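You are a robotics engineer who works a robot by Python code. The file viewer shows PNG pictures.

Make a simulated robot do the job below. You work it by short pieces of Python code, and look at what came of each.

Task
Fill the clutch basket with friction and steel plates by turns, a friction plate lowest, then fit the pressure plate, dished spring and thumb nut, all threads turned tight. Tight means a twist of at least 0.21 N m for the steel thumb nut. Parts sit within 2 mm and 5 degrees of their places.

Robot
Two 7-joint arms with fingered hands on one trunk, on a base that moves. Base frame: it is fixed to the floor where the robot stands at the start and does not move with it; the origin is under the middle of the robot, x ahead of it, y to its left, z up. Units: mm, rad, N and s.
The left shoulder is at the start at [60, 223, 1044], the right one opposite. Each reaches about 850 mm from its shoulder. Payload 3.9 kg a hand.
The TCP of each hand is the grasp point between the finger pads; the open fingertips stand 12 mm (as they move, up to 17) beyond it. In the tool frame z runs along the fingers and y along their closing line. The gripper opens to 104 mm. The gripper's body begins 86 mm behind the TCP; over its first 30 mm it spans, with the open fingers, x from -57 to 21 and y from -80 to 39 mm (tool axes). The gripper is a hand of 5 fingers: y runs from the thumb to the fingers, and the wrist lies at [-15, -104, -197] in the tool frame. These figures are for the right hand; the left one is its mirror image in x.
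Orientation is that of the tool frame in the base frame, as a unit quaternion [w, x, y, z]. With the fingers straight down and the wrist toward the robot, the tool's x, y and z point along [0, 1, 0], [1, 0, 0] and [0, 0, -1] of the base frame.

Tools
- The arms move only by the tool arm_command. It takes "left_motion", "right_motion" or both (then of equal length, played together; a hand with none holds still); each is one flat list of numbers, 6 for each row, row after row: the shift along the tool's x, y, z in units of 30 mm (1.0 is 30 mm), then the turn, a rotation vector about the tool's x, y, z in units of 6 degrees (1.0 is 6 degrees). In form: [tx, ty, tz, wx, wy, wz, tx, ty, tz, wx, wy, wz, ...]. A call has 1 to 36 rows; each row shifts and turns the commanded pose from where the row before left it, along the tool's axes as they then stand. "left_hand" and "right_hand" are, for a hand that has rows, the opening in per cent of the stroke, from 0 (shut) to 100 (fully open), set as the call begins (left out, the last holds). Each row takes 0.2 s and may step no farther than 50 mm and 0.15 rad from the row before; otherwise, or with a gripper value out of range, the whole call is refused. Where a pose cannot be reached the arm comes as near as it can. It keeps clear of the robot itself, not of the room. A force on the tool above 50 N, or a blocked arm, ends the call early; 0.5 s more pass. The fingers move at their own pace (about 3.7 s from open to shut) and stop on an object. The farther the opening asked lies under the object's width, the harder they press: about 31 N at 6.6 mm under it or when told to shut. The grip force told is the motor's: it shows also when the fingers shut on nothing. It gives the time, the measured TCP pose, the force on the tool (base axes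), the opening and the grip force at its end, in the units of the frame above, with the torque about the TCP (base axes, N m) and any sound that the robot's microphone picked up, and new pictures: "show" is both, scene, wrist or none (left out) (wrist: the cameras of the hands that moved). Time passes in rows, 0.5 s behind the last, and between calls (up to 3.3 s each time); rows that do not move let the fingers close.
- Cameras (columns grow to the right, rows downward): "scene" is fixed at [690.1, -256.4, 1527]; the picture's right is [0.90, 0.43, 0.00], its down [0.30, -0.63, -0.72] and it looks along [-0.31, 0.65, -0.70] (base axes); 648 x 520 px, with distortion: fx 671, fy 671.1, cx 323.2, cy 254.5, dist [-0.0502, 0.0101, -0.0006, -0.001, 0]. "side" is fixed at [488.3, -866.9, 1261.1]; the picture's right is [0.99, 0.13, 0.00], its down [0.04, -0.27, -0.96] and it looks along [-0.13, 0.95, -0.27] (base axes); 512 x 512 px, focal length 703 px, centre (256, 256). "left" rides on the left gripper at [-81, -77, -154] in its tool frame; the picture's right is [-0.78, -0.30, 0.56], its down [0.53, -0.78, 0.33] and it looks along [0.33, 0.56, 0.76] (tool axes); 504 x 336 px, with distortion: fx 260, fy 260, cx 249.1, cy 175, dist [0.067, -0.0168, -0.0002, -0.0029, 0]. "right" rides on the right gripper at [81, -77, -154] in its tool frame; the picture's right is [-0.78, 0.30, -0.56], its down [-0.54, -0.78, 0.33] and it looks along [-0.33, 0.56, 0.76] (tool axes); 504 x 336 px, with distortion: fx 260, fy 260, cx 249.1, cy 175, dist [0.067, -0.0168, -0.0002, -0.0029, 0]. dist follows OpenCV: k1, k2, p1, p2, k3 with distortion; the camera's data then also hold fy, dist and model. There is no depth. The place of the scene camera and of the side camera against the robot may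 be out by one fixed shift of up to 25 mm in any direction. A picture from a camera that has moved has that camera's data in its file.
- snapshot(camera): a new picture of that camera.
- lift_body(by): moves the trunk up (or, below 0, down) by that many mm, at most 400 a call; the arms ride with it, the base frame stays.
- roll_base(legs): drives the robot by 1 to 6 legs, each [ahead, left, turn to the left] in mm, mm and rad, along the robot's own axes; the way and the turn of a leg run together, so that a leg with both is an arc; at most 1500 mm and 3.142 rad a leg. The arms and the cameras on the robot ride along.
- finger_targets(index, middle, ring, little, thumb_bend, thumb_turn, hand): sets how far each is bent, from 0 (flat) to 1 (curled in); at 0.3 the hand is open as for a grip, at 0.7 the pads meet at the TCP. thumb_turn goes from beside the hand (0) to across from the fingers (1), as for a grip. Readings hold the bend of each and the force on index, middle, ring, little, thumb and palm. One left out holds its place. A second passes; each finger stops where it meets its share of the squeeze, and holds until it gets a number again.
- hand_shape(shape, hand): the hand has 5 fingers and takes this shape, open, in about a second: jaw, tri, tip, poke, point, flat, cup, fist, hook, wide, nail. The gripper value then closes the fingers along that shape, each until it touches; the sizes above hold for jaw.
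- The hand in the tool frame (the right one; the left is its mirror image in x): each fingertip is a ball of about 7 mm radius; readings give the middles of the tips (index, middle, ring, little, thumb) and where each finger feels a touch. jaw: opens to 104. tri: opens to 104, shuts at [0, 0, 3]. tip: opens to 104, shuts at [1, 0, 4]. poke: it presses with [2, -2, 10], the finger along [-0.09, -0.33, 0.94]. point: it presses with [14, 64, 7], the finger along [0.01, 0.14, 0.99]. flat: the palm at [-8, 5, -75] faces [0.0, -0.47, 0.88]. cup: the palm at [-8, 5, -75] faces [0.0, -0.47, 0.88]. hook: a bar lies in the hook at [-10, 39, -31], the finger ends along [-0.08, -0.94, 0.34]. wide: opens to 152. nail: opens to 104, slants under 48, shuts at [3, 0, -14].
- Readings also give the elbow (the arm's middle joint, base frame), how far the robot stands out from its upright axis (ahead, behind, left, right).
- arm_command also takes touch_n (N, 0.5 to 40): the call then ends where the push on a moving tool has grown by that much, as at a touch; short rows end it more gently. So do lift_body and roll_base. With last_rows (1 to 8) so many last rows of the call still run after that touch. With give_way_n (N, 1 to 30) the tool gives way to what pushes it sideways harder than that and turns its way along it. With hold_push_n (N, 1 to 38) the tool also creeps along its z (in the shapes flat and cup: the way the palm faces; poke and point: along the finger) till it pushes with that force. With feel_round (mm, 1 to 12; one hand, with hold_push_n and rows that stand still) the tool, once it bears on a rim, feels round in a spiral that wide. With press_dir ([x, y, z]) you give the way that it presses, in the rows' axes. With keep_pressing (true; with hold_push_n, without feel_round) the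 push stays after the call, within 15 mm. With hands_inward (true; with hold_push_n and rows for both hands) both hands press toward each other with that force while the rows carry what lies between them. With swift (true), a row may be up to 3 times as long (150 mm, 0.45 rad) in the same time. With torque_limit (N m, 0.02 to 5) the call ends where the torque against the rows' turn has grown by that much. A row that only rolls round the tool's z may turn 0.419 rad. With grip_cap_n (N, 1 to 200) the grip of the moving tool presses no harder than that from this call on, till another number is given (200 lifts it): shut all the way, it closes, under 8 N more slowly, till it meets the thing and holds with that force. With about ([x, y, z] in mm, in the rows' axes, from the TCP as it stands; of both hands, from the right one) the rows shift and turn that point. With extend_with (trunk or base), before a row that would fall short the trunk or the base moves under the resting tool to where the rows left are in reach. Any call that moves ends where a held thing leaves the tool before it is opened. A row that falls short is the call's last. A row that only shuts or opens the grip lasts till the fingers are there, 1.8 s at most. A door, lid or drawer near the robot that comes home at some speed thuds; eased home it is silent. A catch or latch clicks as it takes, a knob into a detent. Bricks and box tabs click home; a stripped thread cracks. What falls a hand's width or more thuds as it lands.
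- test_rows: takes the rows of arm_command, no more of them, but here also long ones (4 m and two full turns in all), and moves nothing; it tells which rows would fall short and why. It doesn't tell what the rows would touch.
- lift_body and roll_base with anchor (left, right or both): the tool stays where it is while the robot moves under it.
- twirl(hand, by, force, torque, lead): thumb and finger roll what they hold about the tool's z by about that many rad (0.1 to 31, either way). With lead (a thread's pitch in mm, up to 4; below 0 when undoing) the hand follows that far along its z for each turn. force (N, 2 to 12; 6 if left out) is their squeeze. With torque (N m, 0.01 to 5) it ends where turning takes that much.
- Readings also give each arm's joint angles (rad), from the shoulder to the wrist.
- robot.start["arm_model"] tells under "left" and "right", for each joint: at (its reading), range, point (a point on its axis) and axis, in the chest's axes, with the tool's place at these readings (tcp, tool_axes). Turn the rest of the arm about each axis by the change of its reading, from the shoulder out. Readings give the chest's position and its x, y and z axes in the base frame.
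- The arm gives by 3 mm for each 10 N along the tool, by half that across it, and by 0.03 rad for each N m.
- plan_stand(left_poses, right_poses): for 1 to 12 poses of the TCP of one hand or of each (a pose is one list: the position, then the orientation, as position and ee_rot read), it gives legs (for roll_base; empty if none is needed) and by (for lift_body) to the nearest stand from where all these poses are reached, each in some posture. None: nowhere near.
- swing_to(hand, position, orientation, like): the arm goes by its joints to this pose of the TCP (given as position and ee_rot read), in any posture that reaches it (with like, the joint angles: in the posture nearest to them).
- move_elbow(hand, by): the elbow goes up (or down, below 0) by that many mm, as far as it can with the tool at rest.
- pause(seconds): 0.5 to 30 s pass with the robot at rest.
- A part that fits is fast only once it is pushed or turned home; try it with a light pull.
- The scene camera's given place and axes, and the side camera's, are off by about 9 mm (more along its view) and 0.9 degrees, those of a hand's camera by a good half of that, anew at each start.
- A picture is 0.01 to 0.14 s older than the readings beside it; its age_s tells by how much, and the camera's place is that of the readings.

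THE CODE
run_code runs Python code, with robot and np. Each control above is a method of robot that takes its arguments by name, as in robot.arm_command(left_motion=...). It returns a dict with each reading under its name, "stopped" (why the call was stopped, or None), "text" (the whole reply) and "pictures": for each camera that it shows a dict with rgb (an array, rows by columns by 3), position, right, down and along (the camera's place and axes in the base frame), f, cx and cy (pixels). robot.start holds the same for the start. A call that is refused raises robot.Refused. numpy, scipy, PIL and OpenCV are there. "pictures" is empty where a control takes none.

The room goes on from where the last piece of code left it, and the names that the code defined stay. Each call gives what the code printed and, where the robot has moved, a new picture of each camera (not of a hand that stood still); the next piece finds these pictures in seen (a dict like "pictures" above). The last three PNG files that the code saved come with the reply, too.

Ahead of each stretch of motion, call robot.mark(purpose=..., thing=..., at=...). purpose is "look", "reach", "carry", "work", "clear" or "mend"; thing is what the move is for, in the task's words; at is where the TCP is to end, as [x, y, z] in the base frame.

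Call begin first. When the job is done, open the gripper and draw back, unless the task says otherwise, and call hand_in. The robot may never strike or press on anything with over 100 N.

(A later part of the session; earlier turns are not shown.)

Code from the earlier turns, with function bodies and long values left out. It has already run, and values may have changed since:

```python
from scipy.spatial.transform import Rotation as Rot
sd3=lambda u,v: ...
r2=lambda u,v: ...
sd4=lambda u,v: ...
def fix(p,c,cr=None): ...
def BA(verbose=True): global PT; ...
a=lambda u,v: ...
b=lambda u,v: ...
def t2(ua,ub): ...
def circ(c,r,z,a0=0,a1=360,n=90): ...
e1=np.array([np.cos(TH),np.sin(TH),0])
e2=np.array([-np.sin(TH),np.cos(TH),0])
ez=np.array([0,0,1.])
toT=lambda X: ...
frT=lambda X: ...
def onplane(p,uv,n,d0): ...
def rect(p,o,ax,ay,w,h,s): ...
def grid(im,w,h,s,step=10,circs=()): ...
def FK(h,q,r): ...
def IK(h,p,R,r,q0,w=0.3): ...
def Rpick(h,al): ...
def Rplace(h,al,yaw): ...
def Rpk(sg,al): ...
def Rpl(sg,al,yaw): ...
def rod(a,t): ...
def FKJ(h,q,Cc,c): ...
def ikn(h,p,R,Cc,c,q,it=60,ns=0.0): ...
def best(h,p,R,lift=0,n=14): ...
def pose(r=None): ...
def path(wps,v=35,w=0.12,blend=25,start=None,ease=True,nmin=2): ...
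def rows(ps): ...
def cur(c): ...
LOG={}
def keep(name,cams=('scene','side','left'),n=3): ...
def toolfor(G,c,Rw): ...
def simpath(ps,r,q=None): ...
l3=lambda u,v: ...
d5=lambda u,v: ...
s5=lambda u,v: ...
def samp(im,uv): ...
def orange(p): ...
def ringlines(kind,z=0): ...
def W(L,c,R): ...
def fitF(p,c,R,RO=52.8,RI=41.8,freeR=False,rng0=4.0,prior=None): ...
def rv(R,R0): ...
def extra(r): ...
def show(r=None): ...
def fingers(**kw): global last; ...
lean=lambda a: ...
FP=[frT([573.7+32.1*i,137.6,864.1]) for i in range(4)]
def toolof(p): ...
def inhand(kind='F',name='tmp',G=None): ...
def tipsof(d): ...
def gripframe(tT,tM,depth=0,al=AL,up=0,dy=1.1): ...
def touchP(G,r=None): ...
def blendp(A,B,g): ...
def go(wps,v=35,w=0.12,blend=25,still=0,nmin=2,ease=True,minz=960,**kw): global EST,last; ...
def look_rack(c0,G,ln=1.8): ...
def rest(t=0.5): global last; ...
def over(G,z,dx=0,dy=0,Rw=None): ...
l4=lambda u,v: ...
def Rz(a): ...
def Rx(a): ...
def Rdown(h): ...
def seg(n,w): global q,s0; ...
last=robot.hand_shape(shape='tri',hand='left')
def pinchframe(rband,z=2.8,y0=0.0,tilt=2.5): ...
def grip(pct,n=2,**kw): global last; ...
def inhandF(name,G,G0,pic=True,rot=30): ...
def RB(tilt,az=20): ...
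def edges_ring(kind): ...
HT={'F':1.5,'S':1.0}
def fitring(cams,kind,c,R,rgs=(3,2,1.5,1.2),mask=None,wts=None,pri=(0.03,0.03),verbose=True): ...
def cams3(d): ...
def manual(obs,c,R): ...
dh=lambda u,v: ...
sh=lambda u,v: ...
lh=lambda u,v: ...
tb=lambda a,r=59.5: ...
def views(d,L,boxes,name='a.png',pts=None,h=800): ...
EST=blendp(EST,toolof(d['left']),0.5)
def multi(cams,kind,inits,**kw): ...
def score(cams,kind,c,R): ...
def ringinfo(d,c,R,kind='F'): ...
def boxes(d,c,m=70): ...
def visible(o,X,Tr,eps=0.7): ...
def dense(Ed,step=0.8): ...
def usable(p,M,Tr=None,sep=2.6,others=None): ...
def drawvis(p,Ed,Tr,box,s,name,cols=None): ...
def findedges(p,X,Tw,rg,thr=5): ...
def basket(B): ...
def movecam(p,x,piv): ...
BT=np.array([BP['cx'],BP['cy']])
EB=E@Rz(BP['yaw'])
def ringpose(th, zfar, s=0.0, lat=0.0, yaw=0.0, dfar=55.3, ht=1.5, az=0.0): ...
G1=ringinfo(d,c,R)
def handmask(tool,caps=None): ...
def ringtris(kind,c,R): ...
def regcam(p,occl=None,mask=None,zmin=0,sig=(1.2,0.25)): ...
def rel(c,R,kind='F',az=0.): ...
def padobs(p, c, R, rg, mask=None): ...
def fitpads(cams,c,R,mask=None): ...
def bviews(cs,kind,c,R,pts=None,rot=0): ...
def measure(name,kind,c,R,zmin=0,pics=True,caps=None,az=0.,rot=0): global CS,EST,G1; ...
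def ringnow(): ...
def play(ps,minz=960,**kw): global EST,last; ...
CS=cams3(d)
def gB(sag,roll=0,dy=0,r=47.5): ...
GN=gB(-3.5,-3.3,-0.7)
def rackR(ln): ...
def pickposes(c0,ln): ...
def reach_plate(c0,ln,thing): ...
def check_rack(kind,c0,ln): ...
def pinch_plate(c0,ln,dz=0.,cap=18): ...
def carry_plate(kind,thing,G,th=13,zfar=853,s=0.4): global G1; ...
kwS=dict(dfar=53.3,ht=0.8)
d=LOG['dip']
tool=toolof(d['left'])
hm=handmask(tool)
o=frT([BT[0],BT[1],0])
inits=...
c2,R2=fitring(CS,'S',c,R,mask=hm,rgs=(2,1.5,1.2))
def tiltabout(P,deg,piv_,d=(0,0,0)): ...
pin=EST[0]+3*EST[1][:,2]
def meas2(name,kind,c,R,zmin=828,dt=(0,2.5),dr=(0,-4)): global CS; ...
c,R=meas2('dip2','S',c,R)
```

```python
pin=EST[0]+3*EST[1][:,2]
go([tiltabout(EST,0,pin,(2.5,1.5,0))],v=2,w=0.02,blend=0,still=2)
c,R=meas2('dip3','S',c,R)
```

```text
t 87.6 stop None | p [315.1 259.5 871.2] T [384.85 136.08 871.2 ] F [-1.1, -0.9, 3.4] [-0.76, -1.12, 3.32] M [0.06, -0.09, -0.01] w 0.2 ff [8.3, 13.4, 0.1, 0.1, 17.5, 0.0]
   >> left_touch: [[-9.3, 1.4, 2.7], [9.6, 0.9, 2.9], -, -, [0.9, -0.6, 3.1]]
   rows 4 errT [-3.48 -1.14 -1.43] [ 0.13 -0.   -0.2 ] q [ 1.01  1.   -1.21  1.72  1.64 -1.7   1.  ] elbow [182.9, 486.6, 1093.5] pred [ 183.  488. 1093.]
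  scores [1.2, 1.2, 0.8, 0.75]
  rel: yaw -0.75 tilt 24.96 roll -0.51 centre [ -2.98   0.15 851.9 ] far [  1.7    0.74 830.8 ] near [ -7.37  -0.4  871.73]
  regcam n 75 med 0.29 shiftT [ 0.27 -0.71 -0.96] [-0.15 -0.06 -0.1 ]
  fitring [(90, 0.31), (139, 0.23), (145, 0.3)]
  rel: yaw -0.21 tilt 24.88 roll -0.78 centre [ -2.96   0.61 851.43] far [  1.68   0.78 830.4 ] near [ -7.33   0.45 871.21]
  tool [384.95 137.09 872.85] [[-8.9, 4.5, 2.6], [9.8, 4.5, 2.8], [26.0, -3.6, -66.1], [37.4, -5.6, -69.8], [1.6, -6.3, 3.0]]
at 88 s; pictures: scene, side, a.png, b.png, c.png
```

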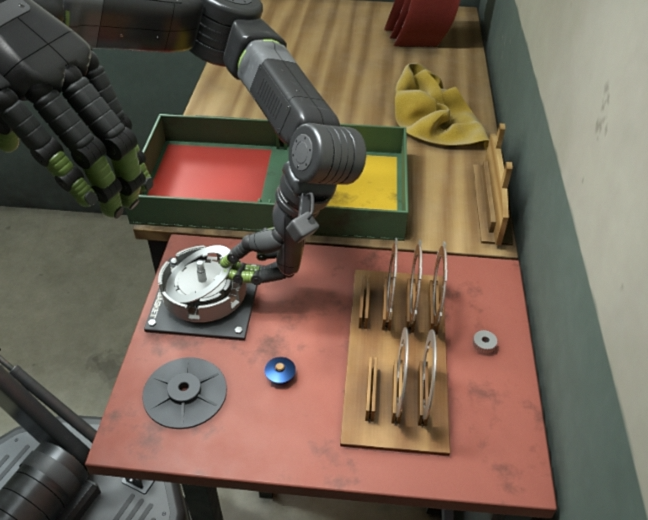

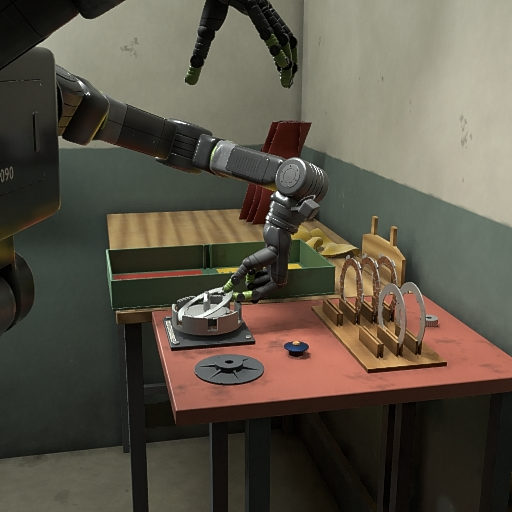

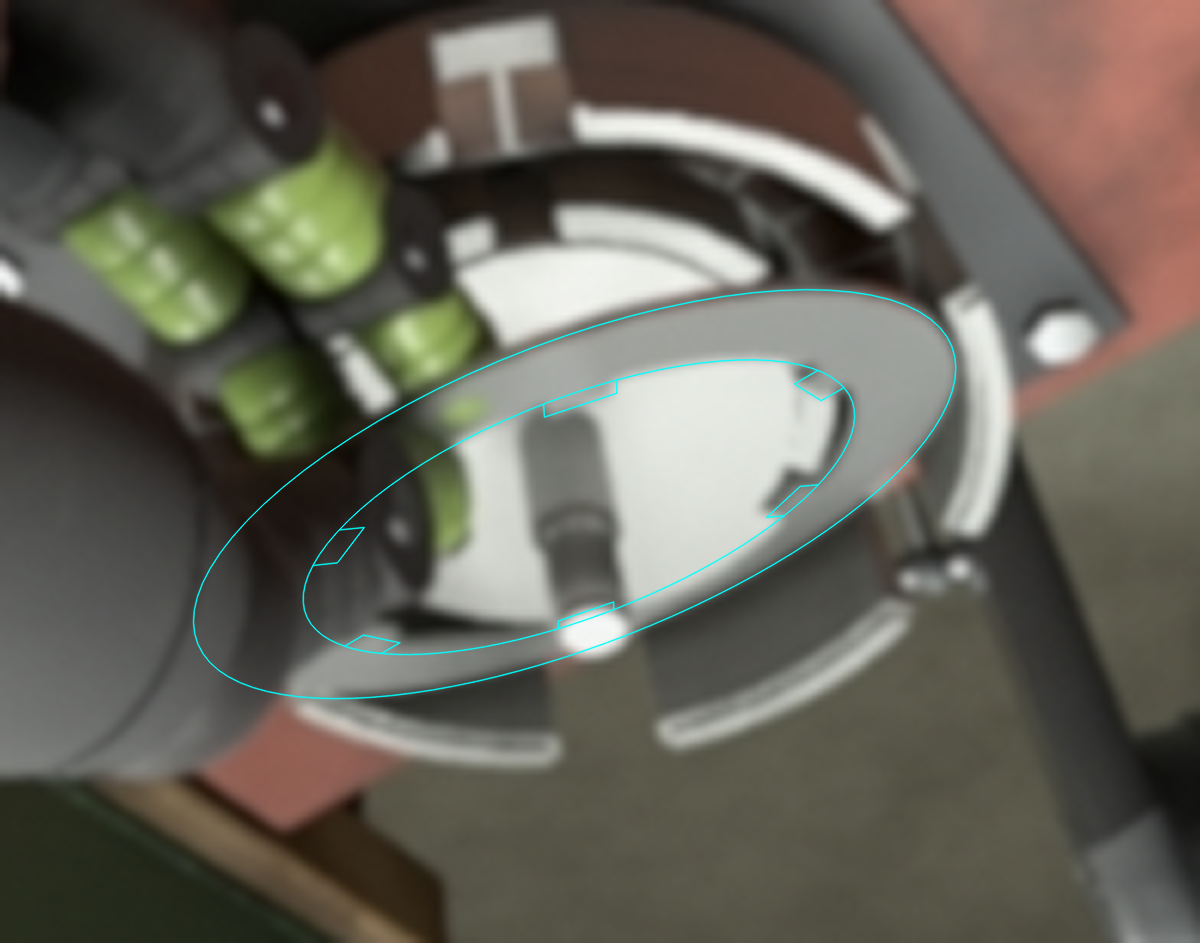

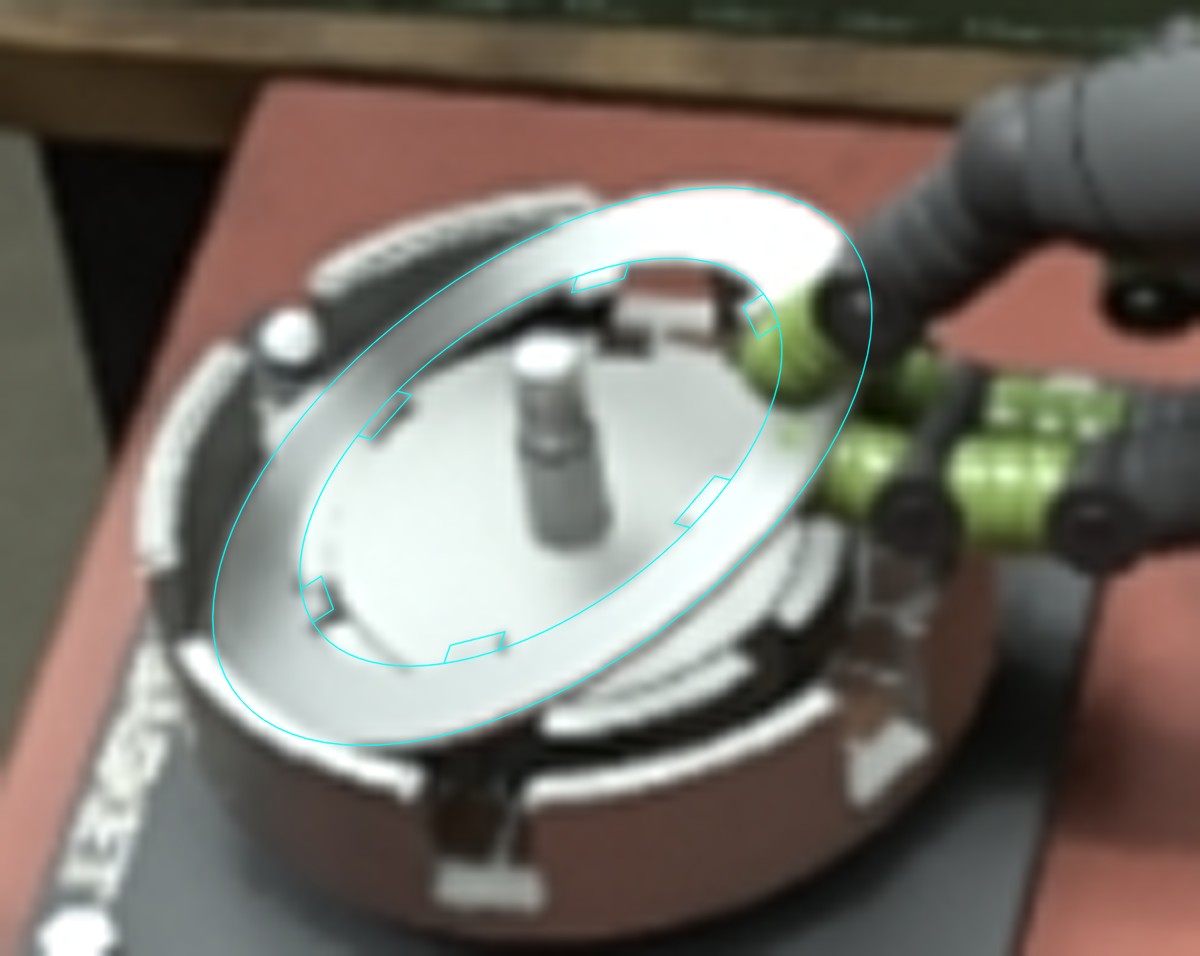

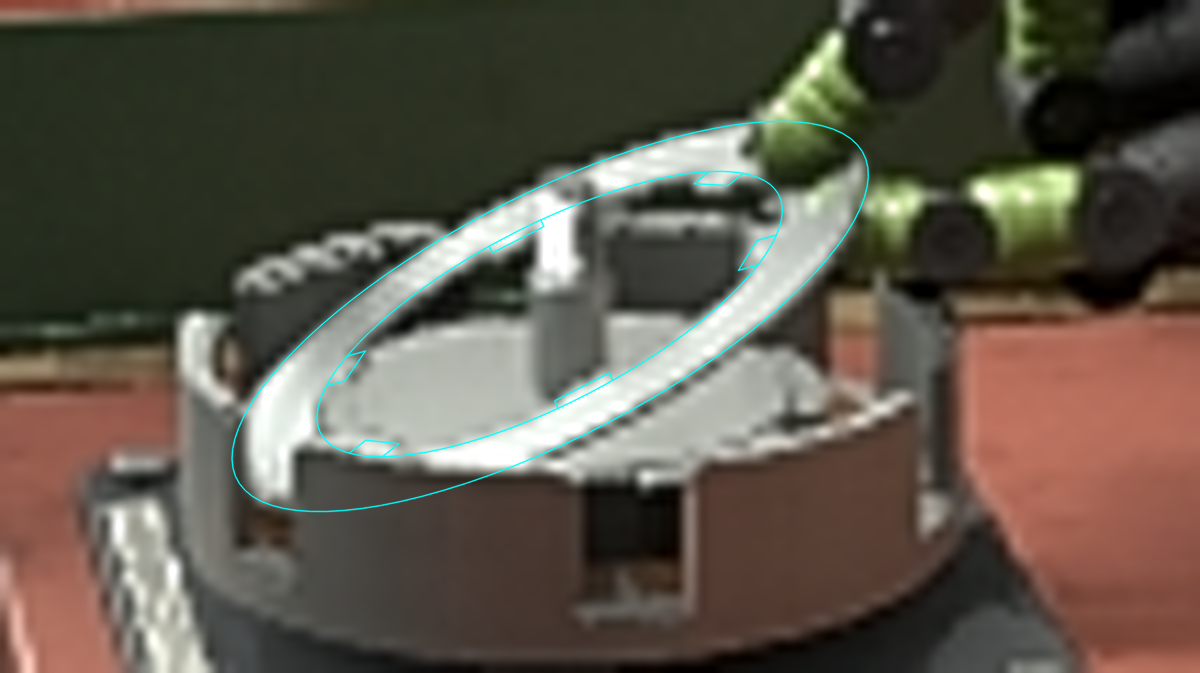

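```python
def release(thing,op=12.5):
    p,R=EST; pe=p-7*R[:,1]+30*e1-2*ez
    robot.mark(purpose='clear',thing=thing,at=[float(x) for x in pe])
    play([(p-k*R[:,1],R) for k in (1,2.5,4.5,6.5,7)]+path([(pe,R)],v=8,start=(p-7*R[:,1],R))[1:],left_hand=op)
release('steel plate')
d=keep('S1rel'); cs=cams3(d); tool=toolof(d['left']); hm=handmask(tool)
CS=[regcam(cs[0],None,hm,840),cs[1],cs[2]]
bviews(CS,None,c,R)
```

```text
t 90.3 stop None | p [341.9 270.2 876.9] T [413.69 136.97 876.9 ] F [-0.5, 0.0, -0.9]  M [0.01, -0.02, 0.0] w 13.1 ff [0.1, 0.0, 0.0, 0.1, 0.0, 0.0]
   rows 11 errT [-0.05 -0.03  0.62] [ 0.07  0.18 -0.19] q [ 1.04  0.96 -1.2   1.61  1.63 -1.74  0.94] elbow [196.1, 480.6, 1094.5]
  regcam n 61 med 0.18 shiftT [ 0.79  0.76 -0.12] [ 0.03 -0.02  0.01]
at 90 s; pictures: scene, left, side, a.png, b.png, c.png
```

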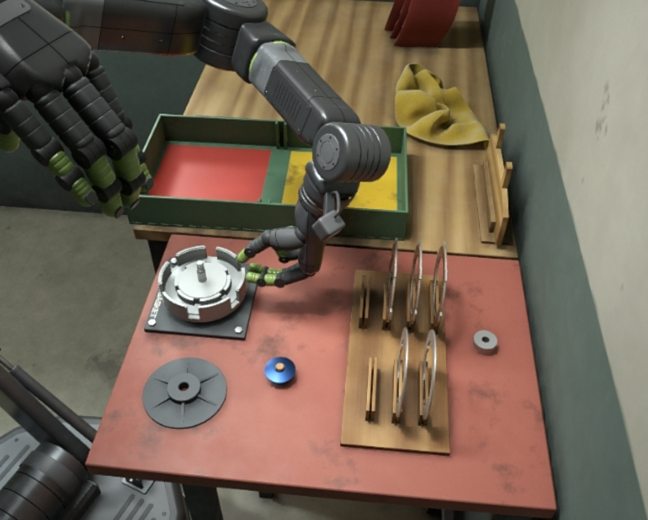

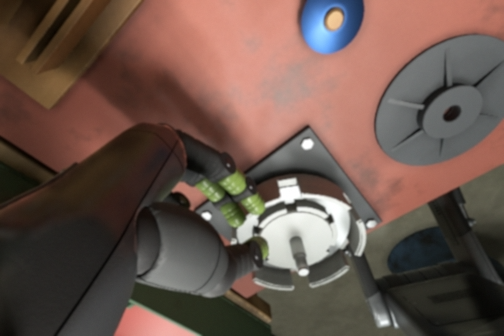

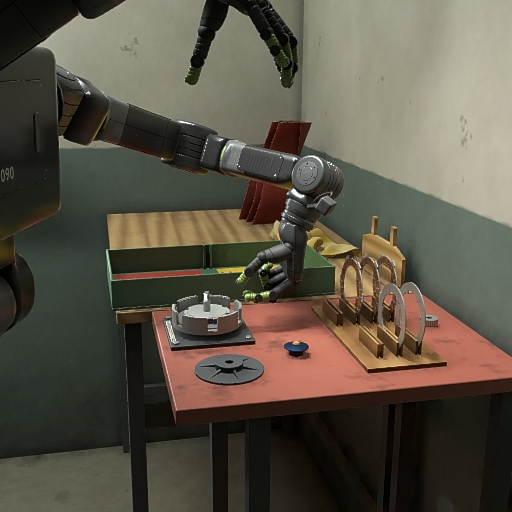

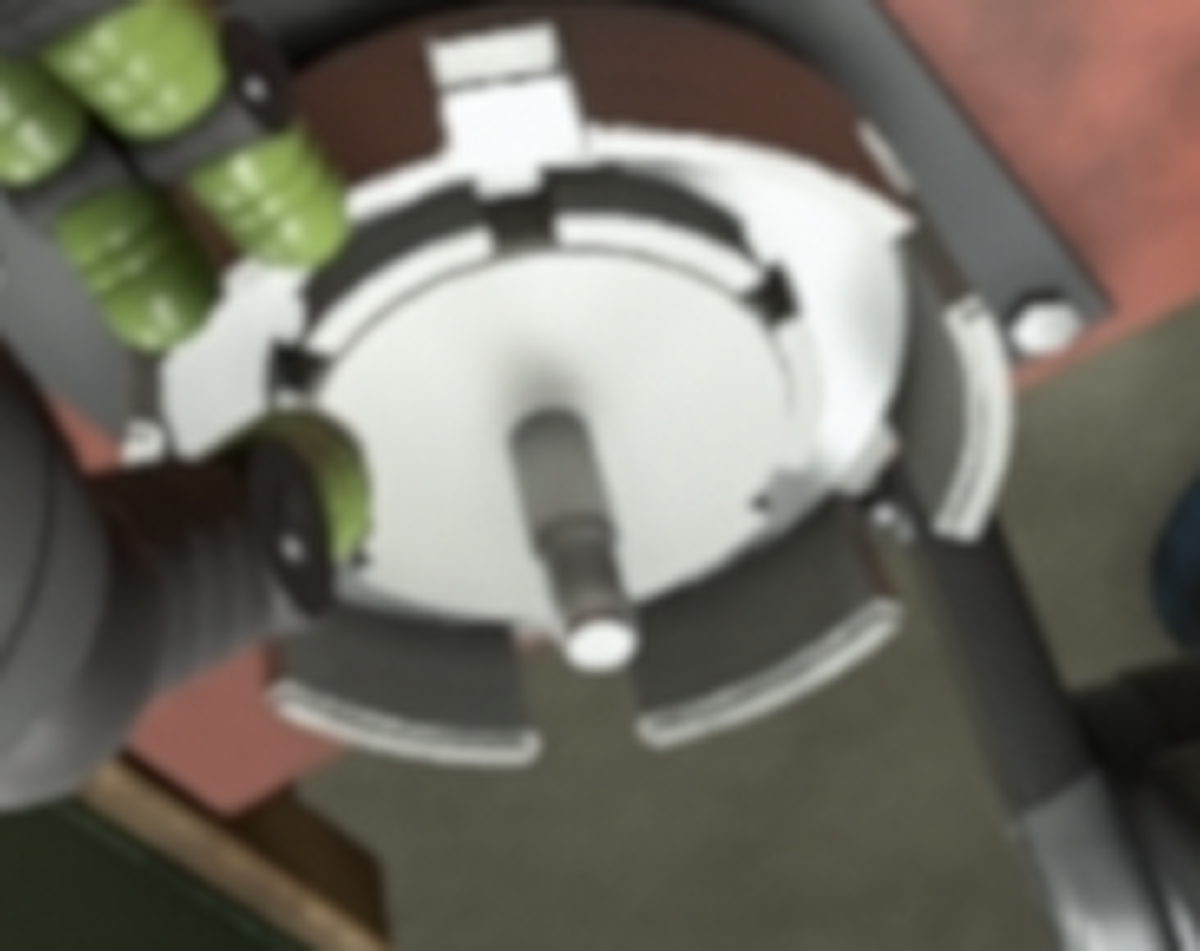

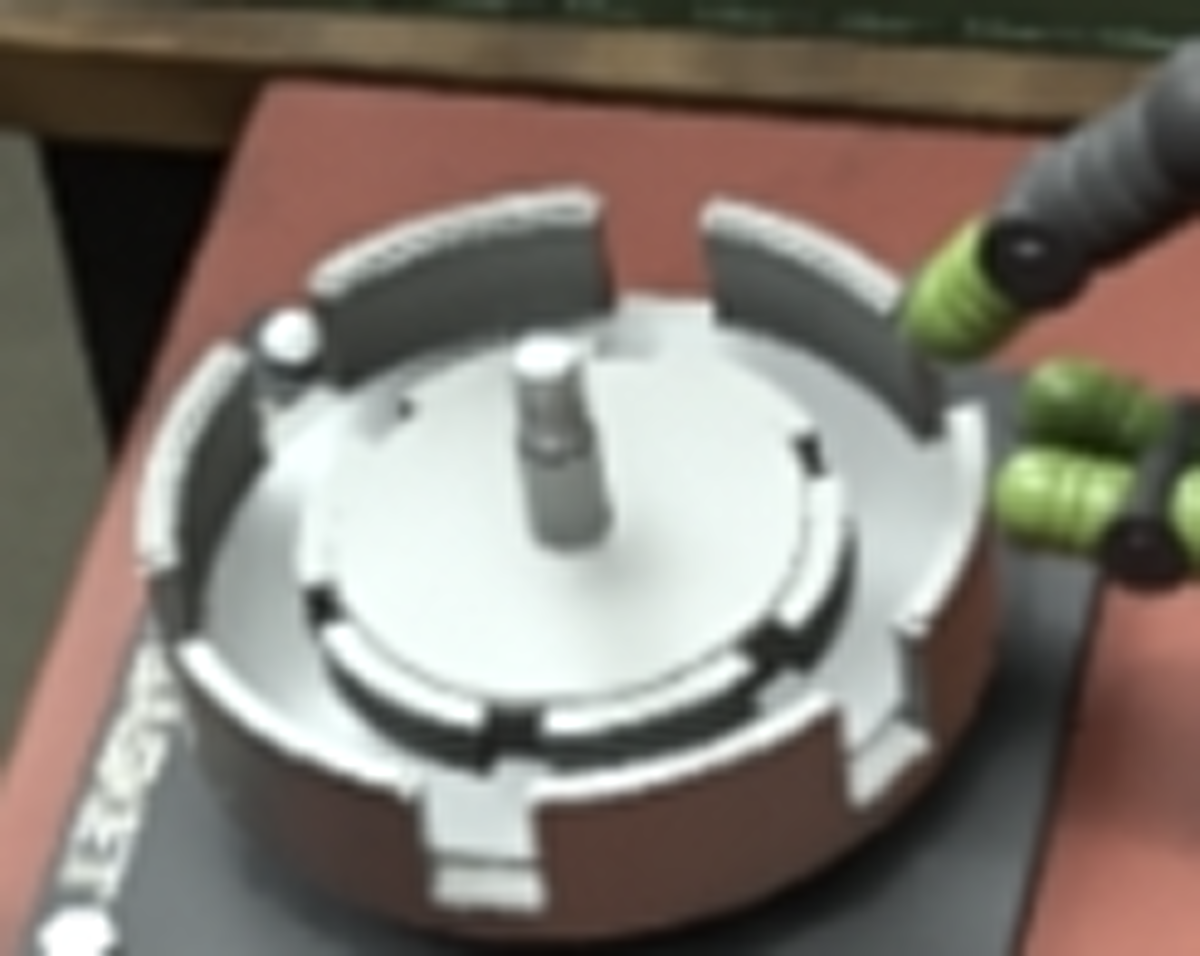

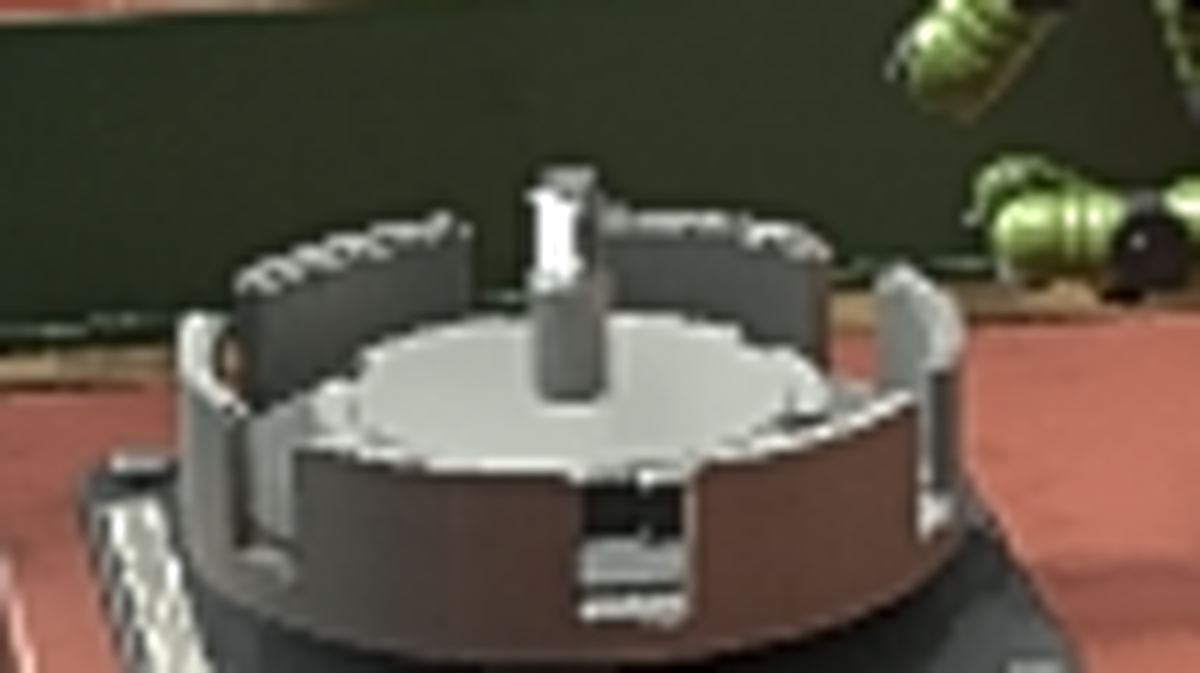

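```python
def seated(kind,z):
    bviews(CS,kind,frT([BT[0],BT[1],z-HT[kind]]),EB)
seated('S',827.5)
```

```text
at 90 s; pictures: a.png, b.png, c.png
```

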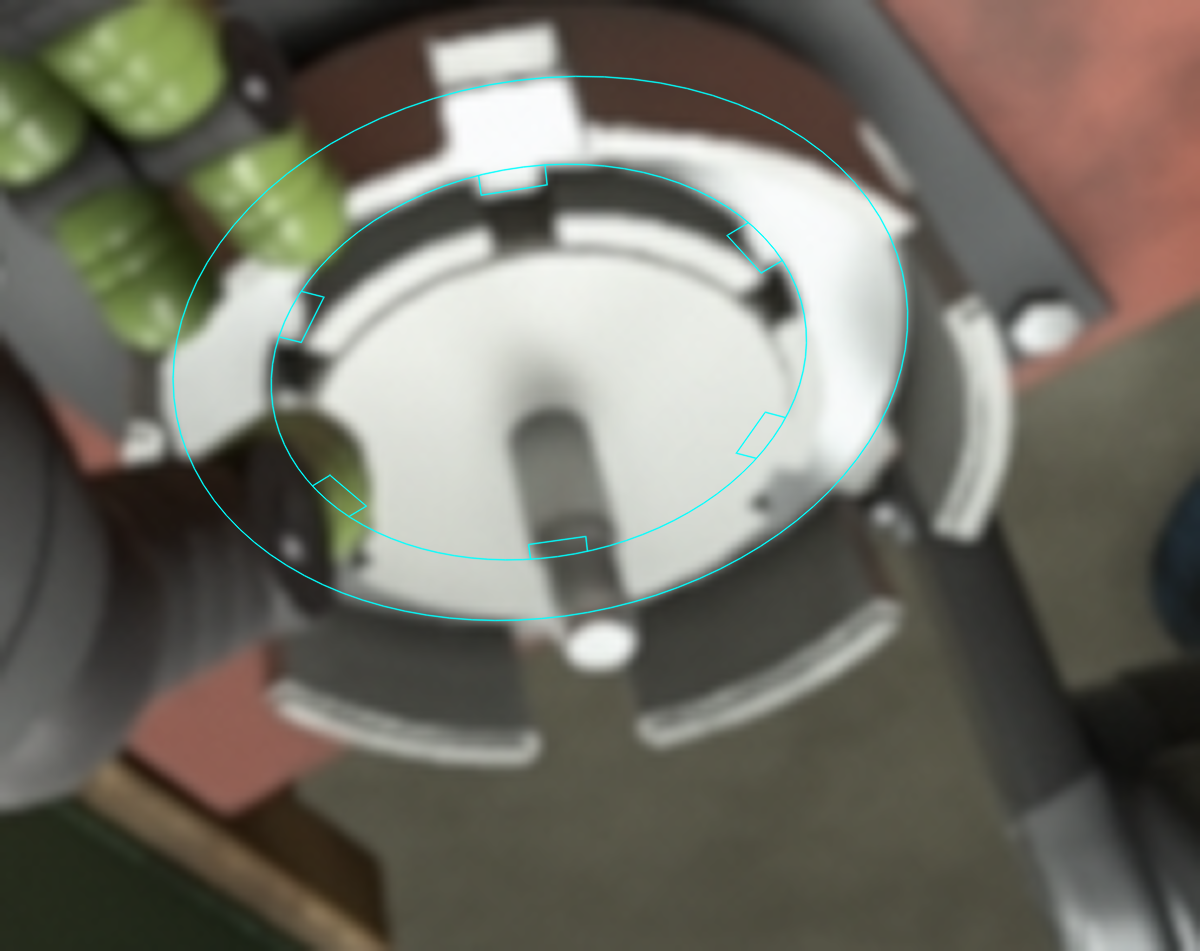

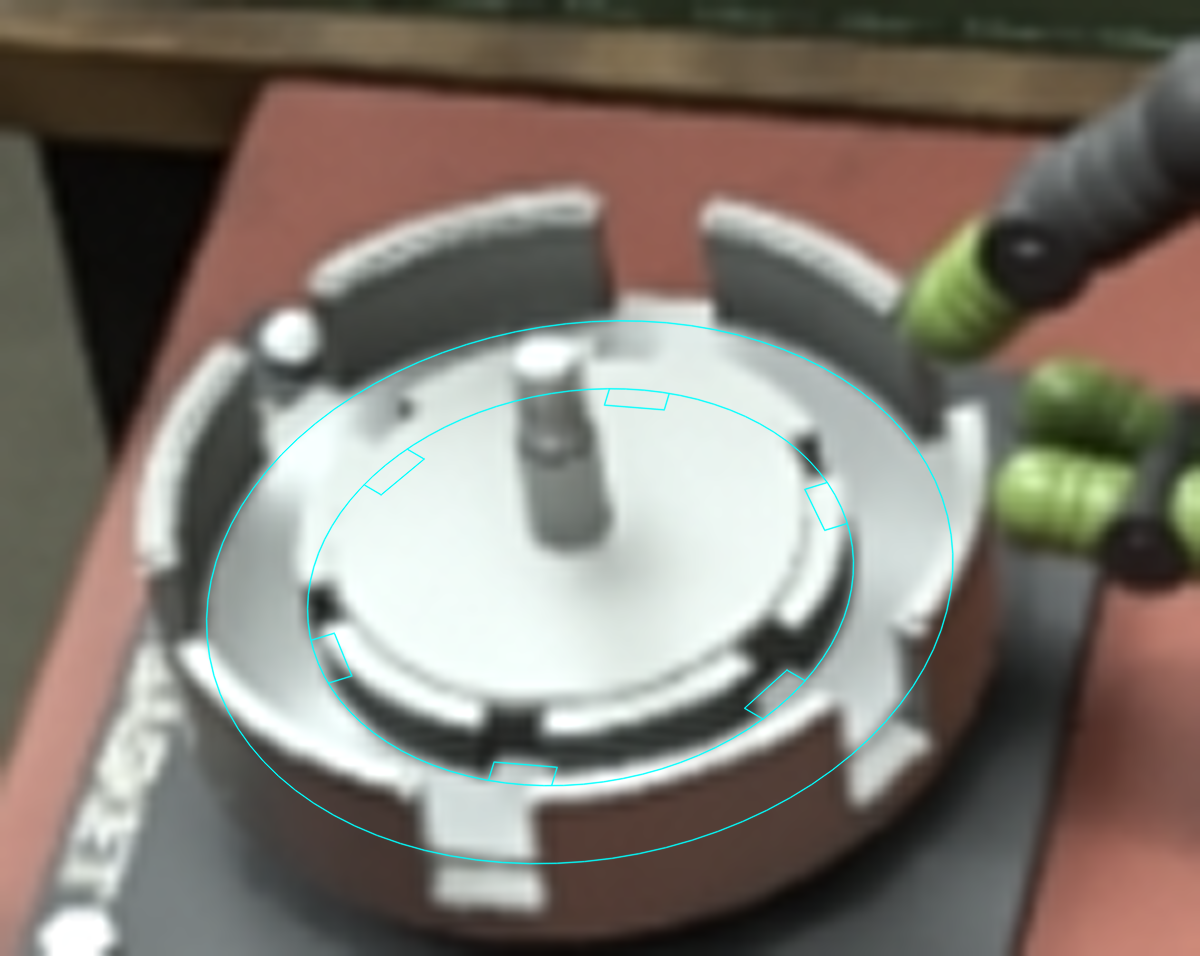

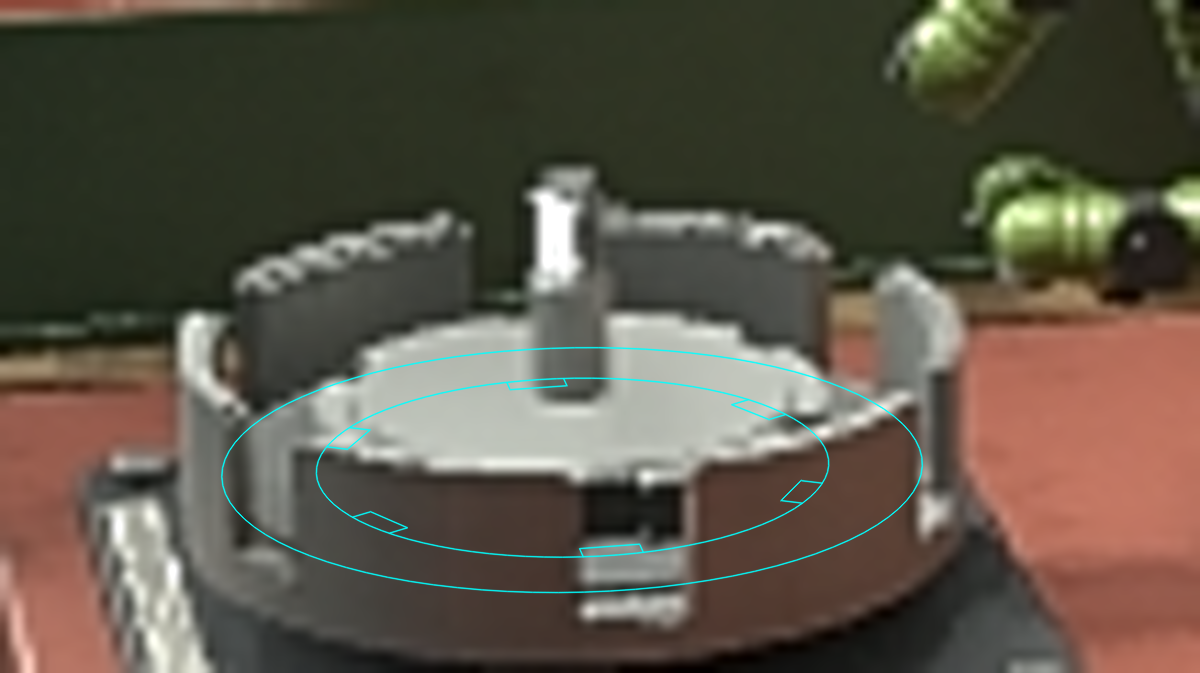

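```python
print(toT(FP[1]))
reach_plate(FP[1],1.7,'friction plate')
d=check_rack('F',FP[1],1.7)
```

```text
[605.8 137.6 864.1]
t 93.2 stop None | p [520.  337.5 914.3] T [604.07 139.3  914.3 ] F [0.1, 1.0, 0.1]  M [0.0, -0.01, -0.02] w 13.1 ff [0.0, 0.1, 0.1, 0.0, 0.0, 0.1]
   rows 13 errT [-1.24  1.73 -0.3 ] [-0.31  0.22  0.16] q [ 1.04  1.12 -1.22  1.96  0.5  -1.18  1.29] elbow [152.8, 508.4, 1118.1] pred [ 155.  510. 1113.]
  fitring [(164, 0.4)]
  hand cam: ring T [604.2  138.85 865.87] [-0.41 -0.51 -0.45] band in tool [-0.64  0.67  1.61]
  wanted [0.14 1.29 3.32]
at 93 s; pictures: scene, left, side, a.png
```

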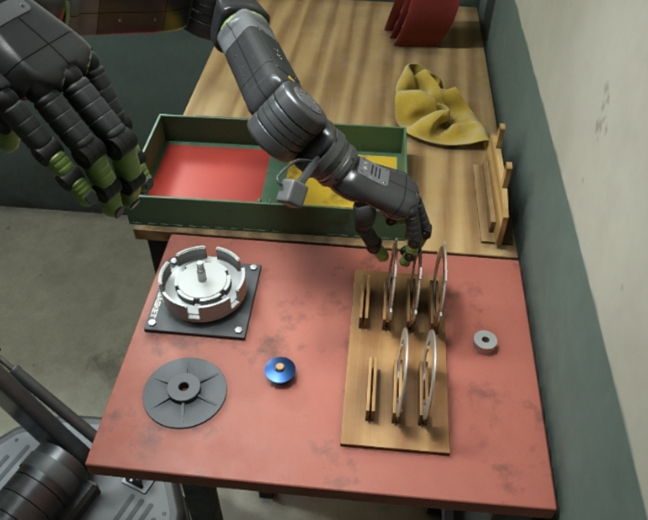

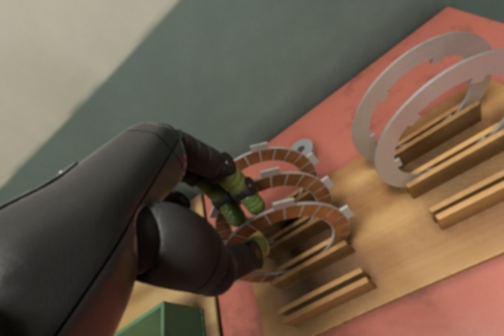

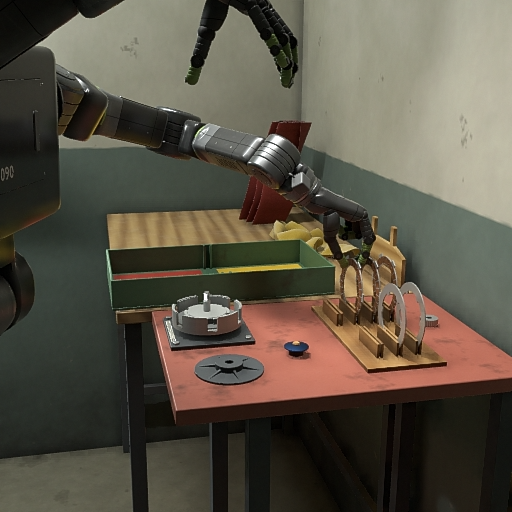

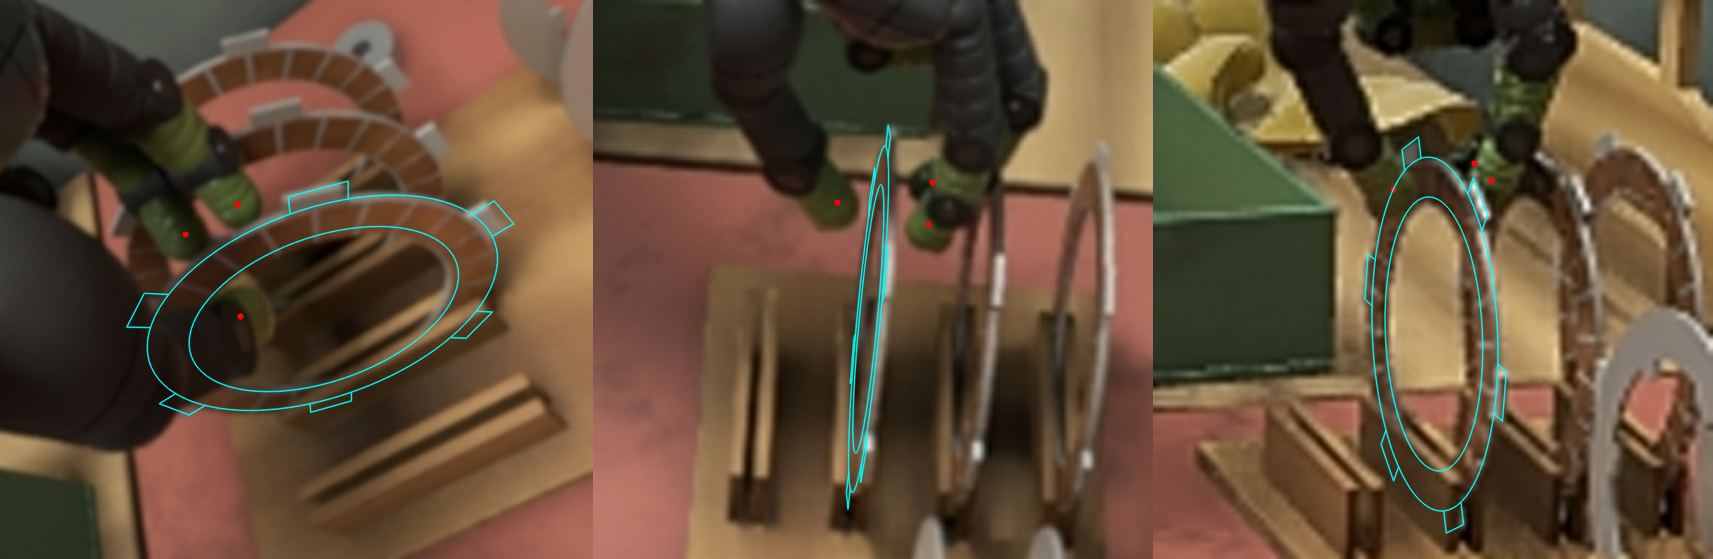

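```python
pinch_plate(FP[1]-0.7*e1,1.7,0.0)
d=keep('F2pinch'); tool=toolof(d['left']); hm=handmask(tool); cs=cams3(d)
c,R=fitring(cs[:1],'F',FP[1],rackR(1.7),mask=hm,pri=(0.3,2)); print(toT(c),'in tool',tool[1].T@(c-tool[0]),rv(tool[1].T@R,GN[1]))
print(GN)
```

```text
t 94.7 stop None | p [522.5 338.1 914.3] T [606.63 139.   914.3 ] F [0.7, -0.3, 0.3] [0.07, -0.01, 0.1] M [-0.03, 0.01, 0.0] w 0.1 ff [10.1, 6.1, 0.1, 0.0, 16.2, 0.1]
   >> left_touch: [[-8.6, 1.2, 4.8], [9.0, 0.9, 2.1], -, -, [-0.4, -2.3, 3.8]]
   rows 5 errT [-0.49  1.43 -0.3 ] [-0.    0.02  0.22] q [ 1.1   1.08 -1.21  1.85  0.72 -1.23  1.14] elbow [174.4, 502.0, 1120.1]
   tips [[-9.1, 5.6, 4.7], [8.5, 4.9, 2.4], [24.9, -8.0, -60.7], [35.6, -6.9, -67.1], [0.4, -7.2, 1.8]]
  fitring [(199, 0.47)]
[601.81 138.77 873.03] in tool [-0.86 -5.16 42.08] [-3.22 -3.45  0.71]
(array([ 0.  , -3.6 , 50.41]), array([[ 0.  ,  1.  , -0.06],
       [ 0.06, -0.06, -1.  ],
       [-1.  , -0.  , -0.06]]))
at 95 s; pictures: scene, left, side
```

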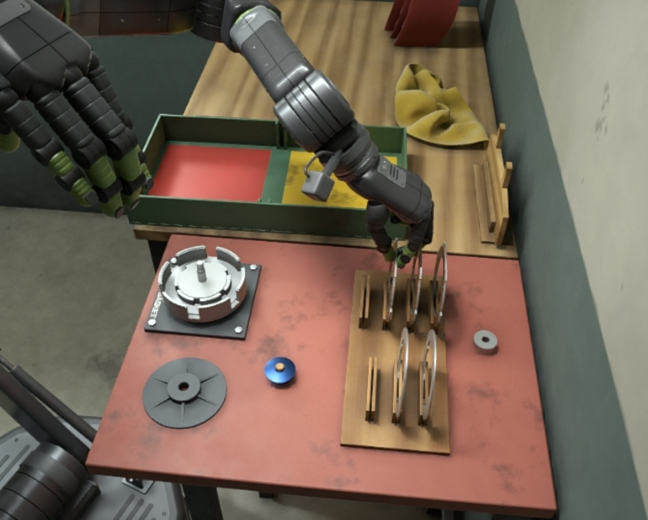

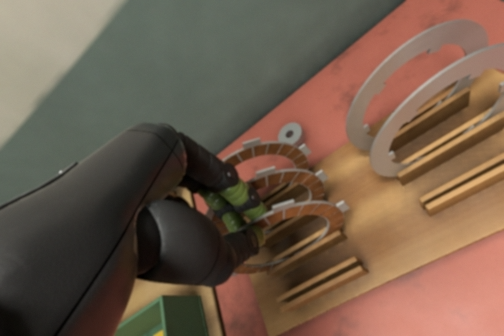

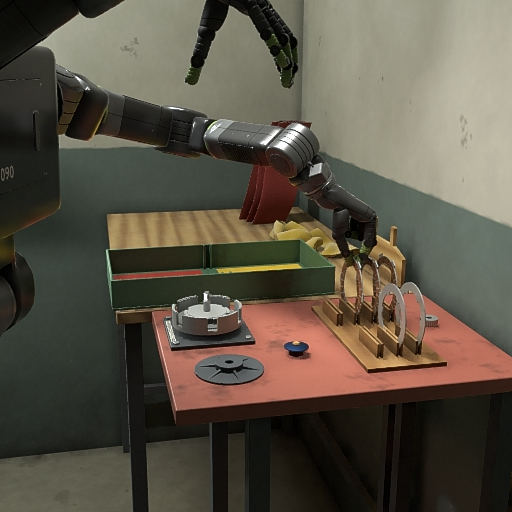

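```python
c,R=fitring(cs,'F',FP[1],rackR(1.7),mask=hm,pri=(0.3,1),rgs=(1.5,1.2)); print(toT(c),'in tool',tool[1].T@(c-tool[0]),rv(tool[1].T@R,GN[1]))
views(d,W(ringlines('F',1.5),c,R),boxes(d,c+15*ez,85),h=560,pts=tipsof(d)[[0,1,4]])
print(gB(-1.5,-3.3,-0.3,45)); print(gB(0,-3.3,-0.5,46.5)); print([k for k in LOG])
```

```text
fitring [(158, 0.63), (95, 0.34), (99, 0.5)]
[605.44 137.83 865.71] in tool [-1.64 -1.71 49.5 ] [-0.45 -0.82  0.15]
(array([ 0.  , -1.48, 47.98]), array([[ 0.  ,  1.  , -0.06],
       [ 0.03, -0.06, -1.  ],
       [-1.  , -0.  , -0.03]]))
(array([ 0. , -0.5, 49.5]), array([[ 0.  ,  1.  , -0.06],
       [ 0.  , -0.06, -1.  ],
       [-1.  ,  0.  ,  0.  ]]))
['spread', 'pre1', 'at1', 'grip1', 'lift1', 'grip1b', 'rel1', 'at', 'hov1', 'clean', 'preF', 'atF', 'gF', 'hang', 'stand', 'pinch1', 'dip1', 'hovS', 'dip', 'dip2', 'dip3', 'S1rel', 'F2pinch']
at 95 s; pictures: a.png
```

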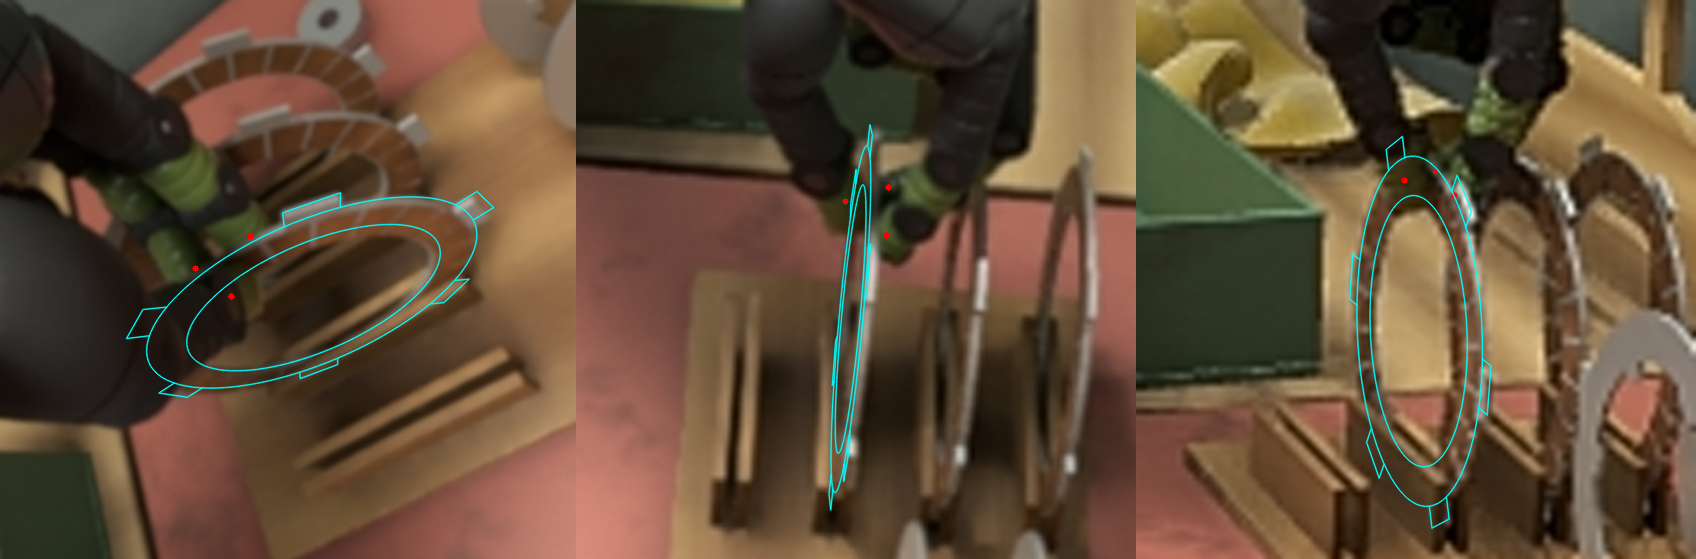

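```python
carry_plate('F','friction plate',gB(-1.0,-3.0,-0.5,46.5))
def meas3(name,kind,zmin=840,dt=(-3,0,3),dr=(0,),dy=(0,)):
    d=keep(name); cs=cams3(d); hm=handmask(toolof(d['left'])); c,R=ringnow(); pn=c+47*R[:,0]; inits=[]
    for a in dt:
        for b_ in dr:
            for y in dy:
                cc,RR=tiltabout((c+y*e2,R@Rx(b_)),a,pn); inits.append((cc,RR))
    c,R=multi(cs[1:],kind,inits,mask=hm); rel(c,R)
    return measure(name,kind,c,R,zmin=zmin)
c,R=meas3('hovF2','F',dy=(-1.5,1.5)); print(G1)
```

```text
t 98.7 stop None | p [321.  263.6 876.6] T [391.8  137.91 876.6 ] F [0.2, 0.3, 0.2]  M [0.02, 0.01, -0.01] w 0.1 ff [9.5, 7.2, 0.0, 0.0, 16.4, 0.0]
   >> left_touch: [[-9.3, 0.3, 3.6], [10.2, 0.6, 2.8], -, -, [0.1, -2.5, 3.6]]
   rows 17 errT [-0.01  0.37 -1.  ] [-0.11  0.02  0.12] q [ 1.01  0.92 -1.22  1.48  1.78 -1.82  0.88] elbow [201.9, 471.0, 1081.6]
  scores [1.1, 1.1, 1.1, 0.81, 0.77, 0.76]
  rel: yaw -0.76 tilt 10.80 roll -4.89 centre [ -1.71   1.66 868.02] far [ -0.82   2.31 858.65] near [ -2.54   1.05 876.82]
  regcam n 53 med 0.21 shiftT [ 0.75 -0.3  -1.08] [ 0.25 -0.28  0.22]
  fitpads [(65, 0.19), (59, 0.3), (28, 0.25)]
  fitring [(215, 0.25), (124, 0.24), (131, 0.26)]
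  rel: yaw -0.77 tilt 11.30 roll -4.51 centre [ -1.6    2.06 867.47] far [ -0.63   2.72 857.67] near [ -2.52   1.44 876.68]
(array([ 1.54, -2.22, 49.35]), array([[-0.01,  1.  ,  0.03],
       [ 0.05,  0.03, -1.  ],
       [-1.  , -0.01, -0.05]]))
at 99 s; pictures: scene, left, side, a.png, b.png, c.png
```

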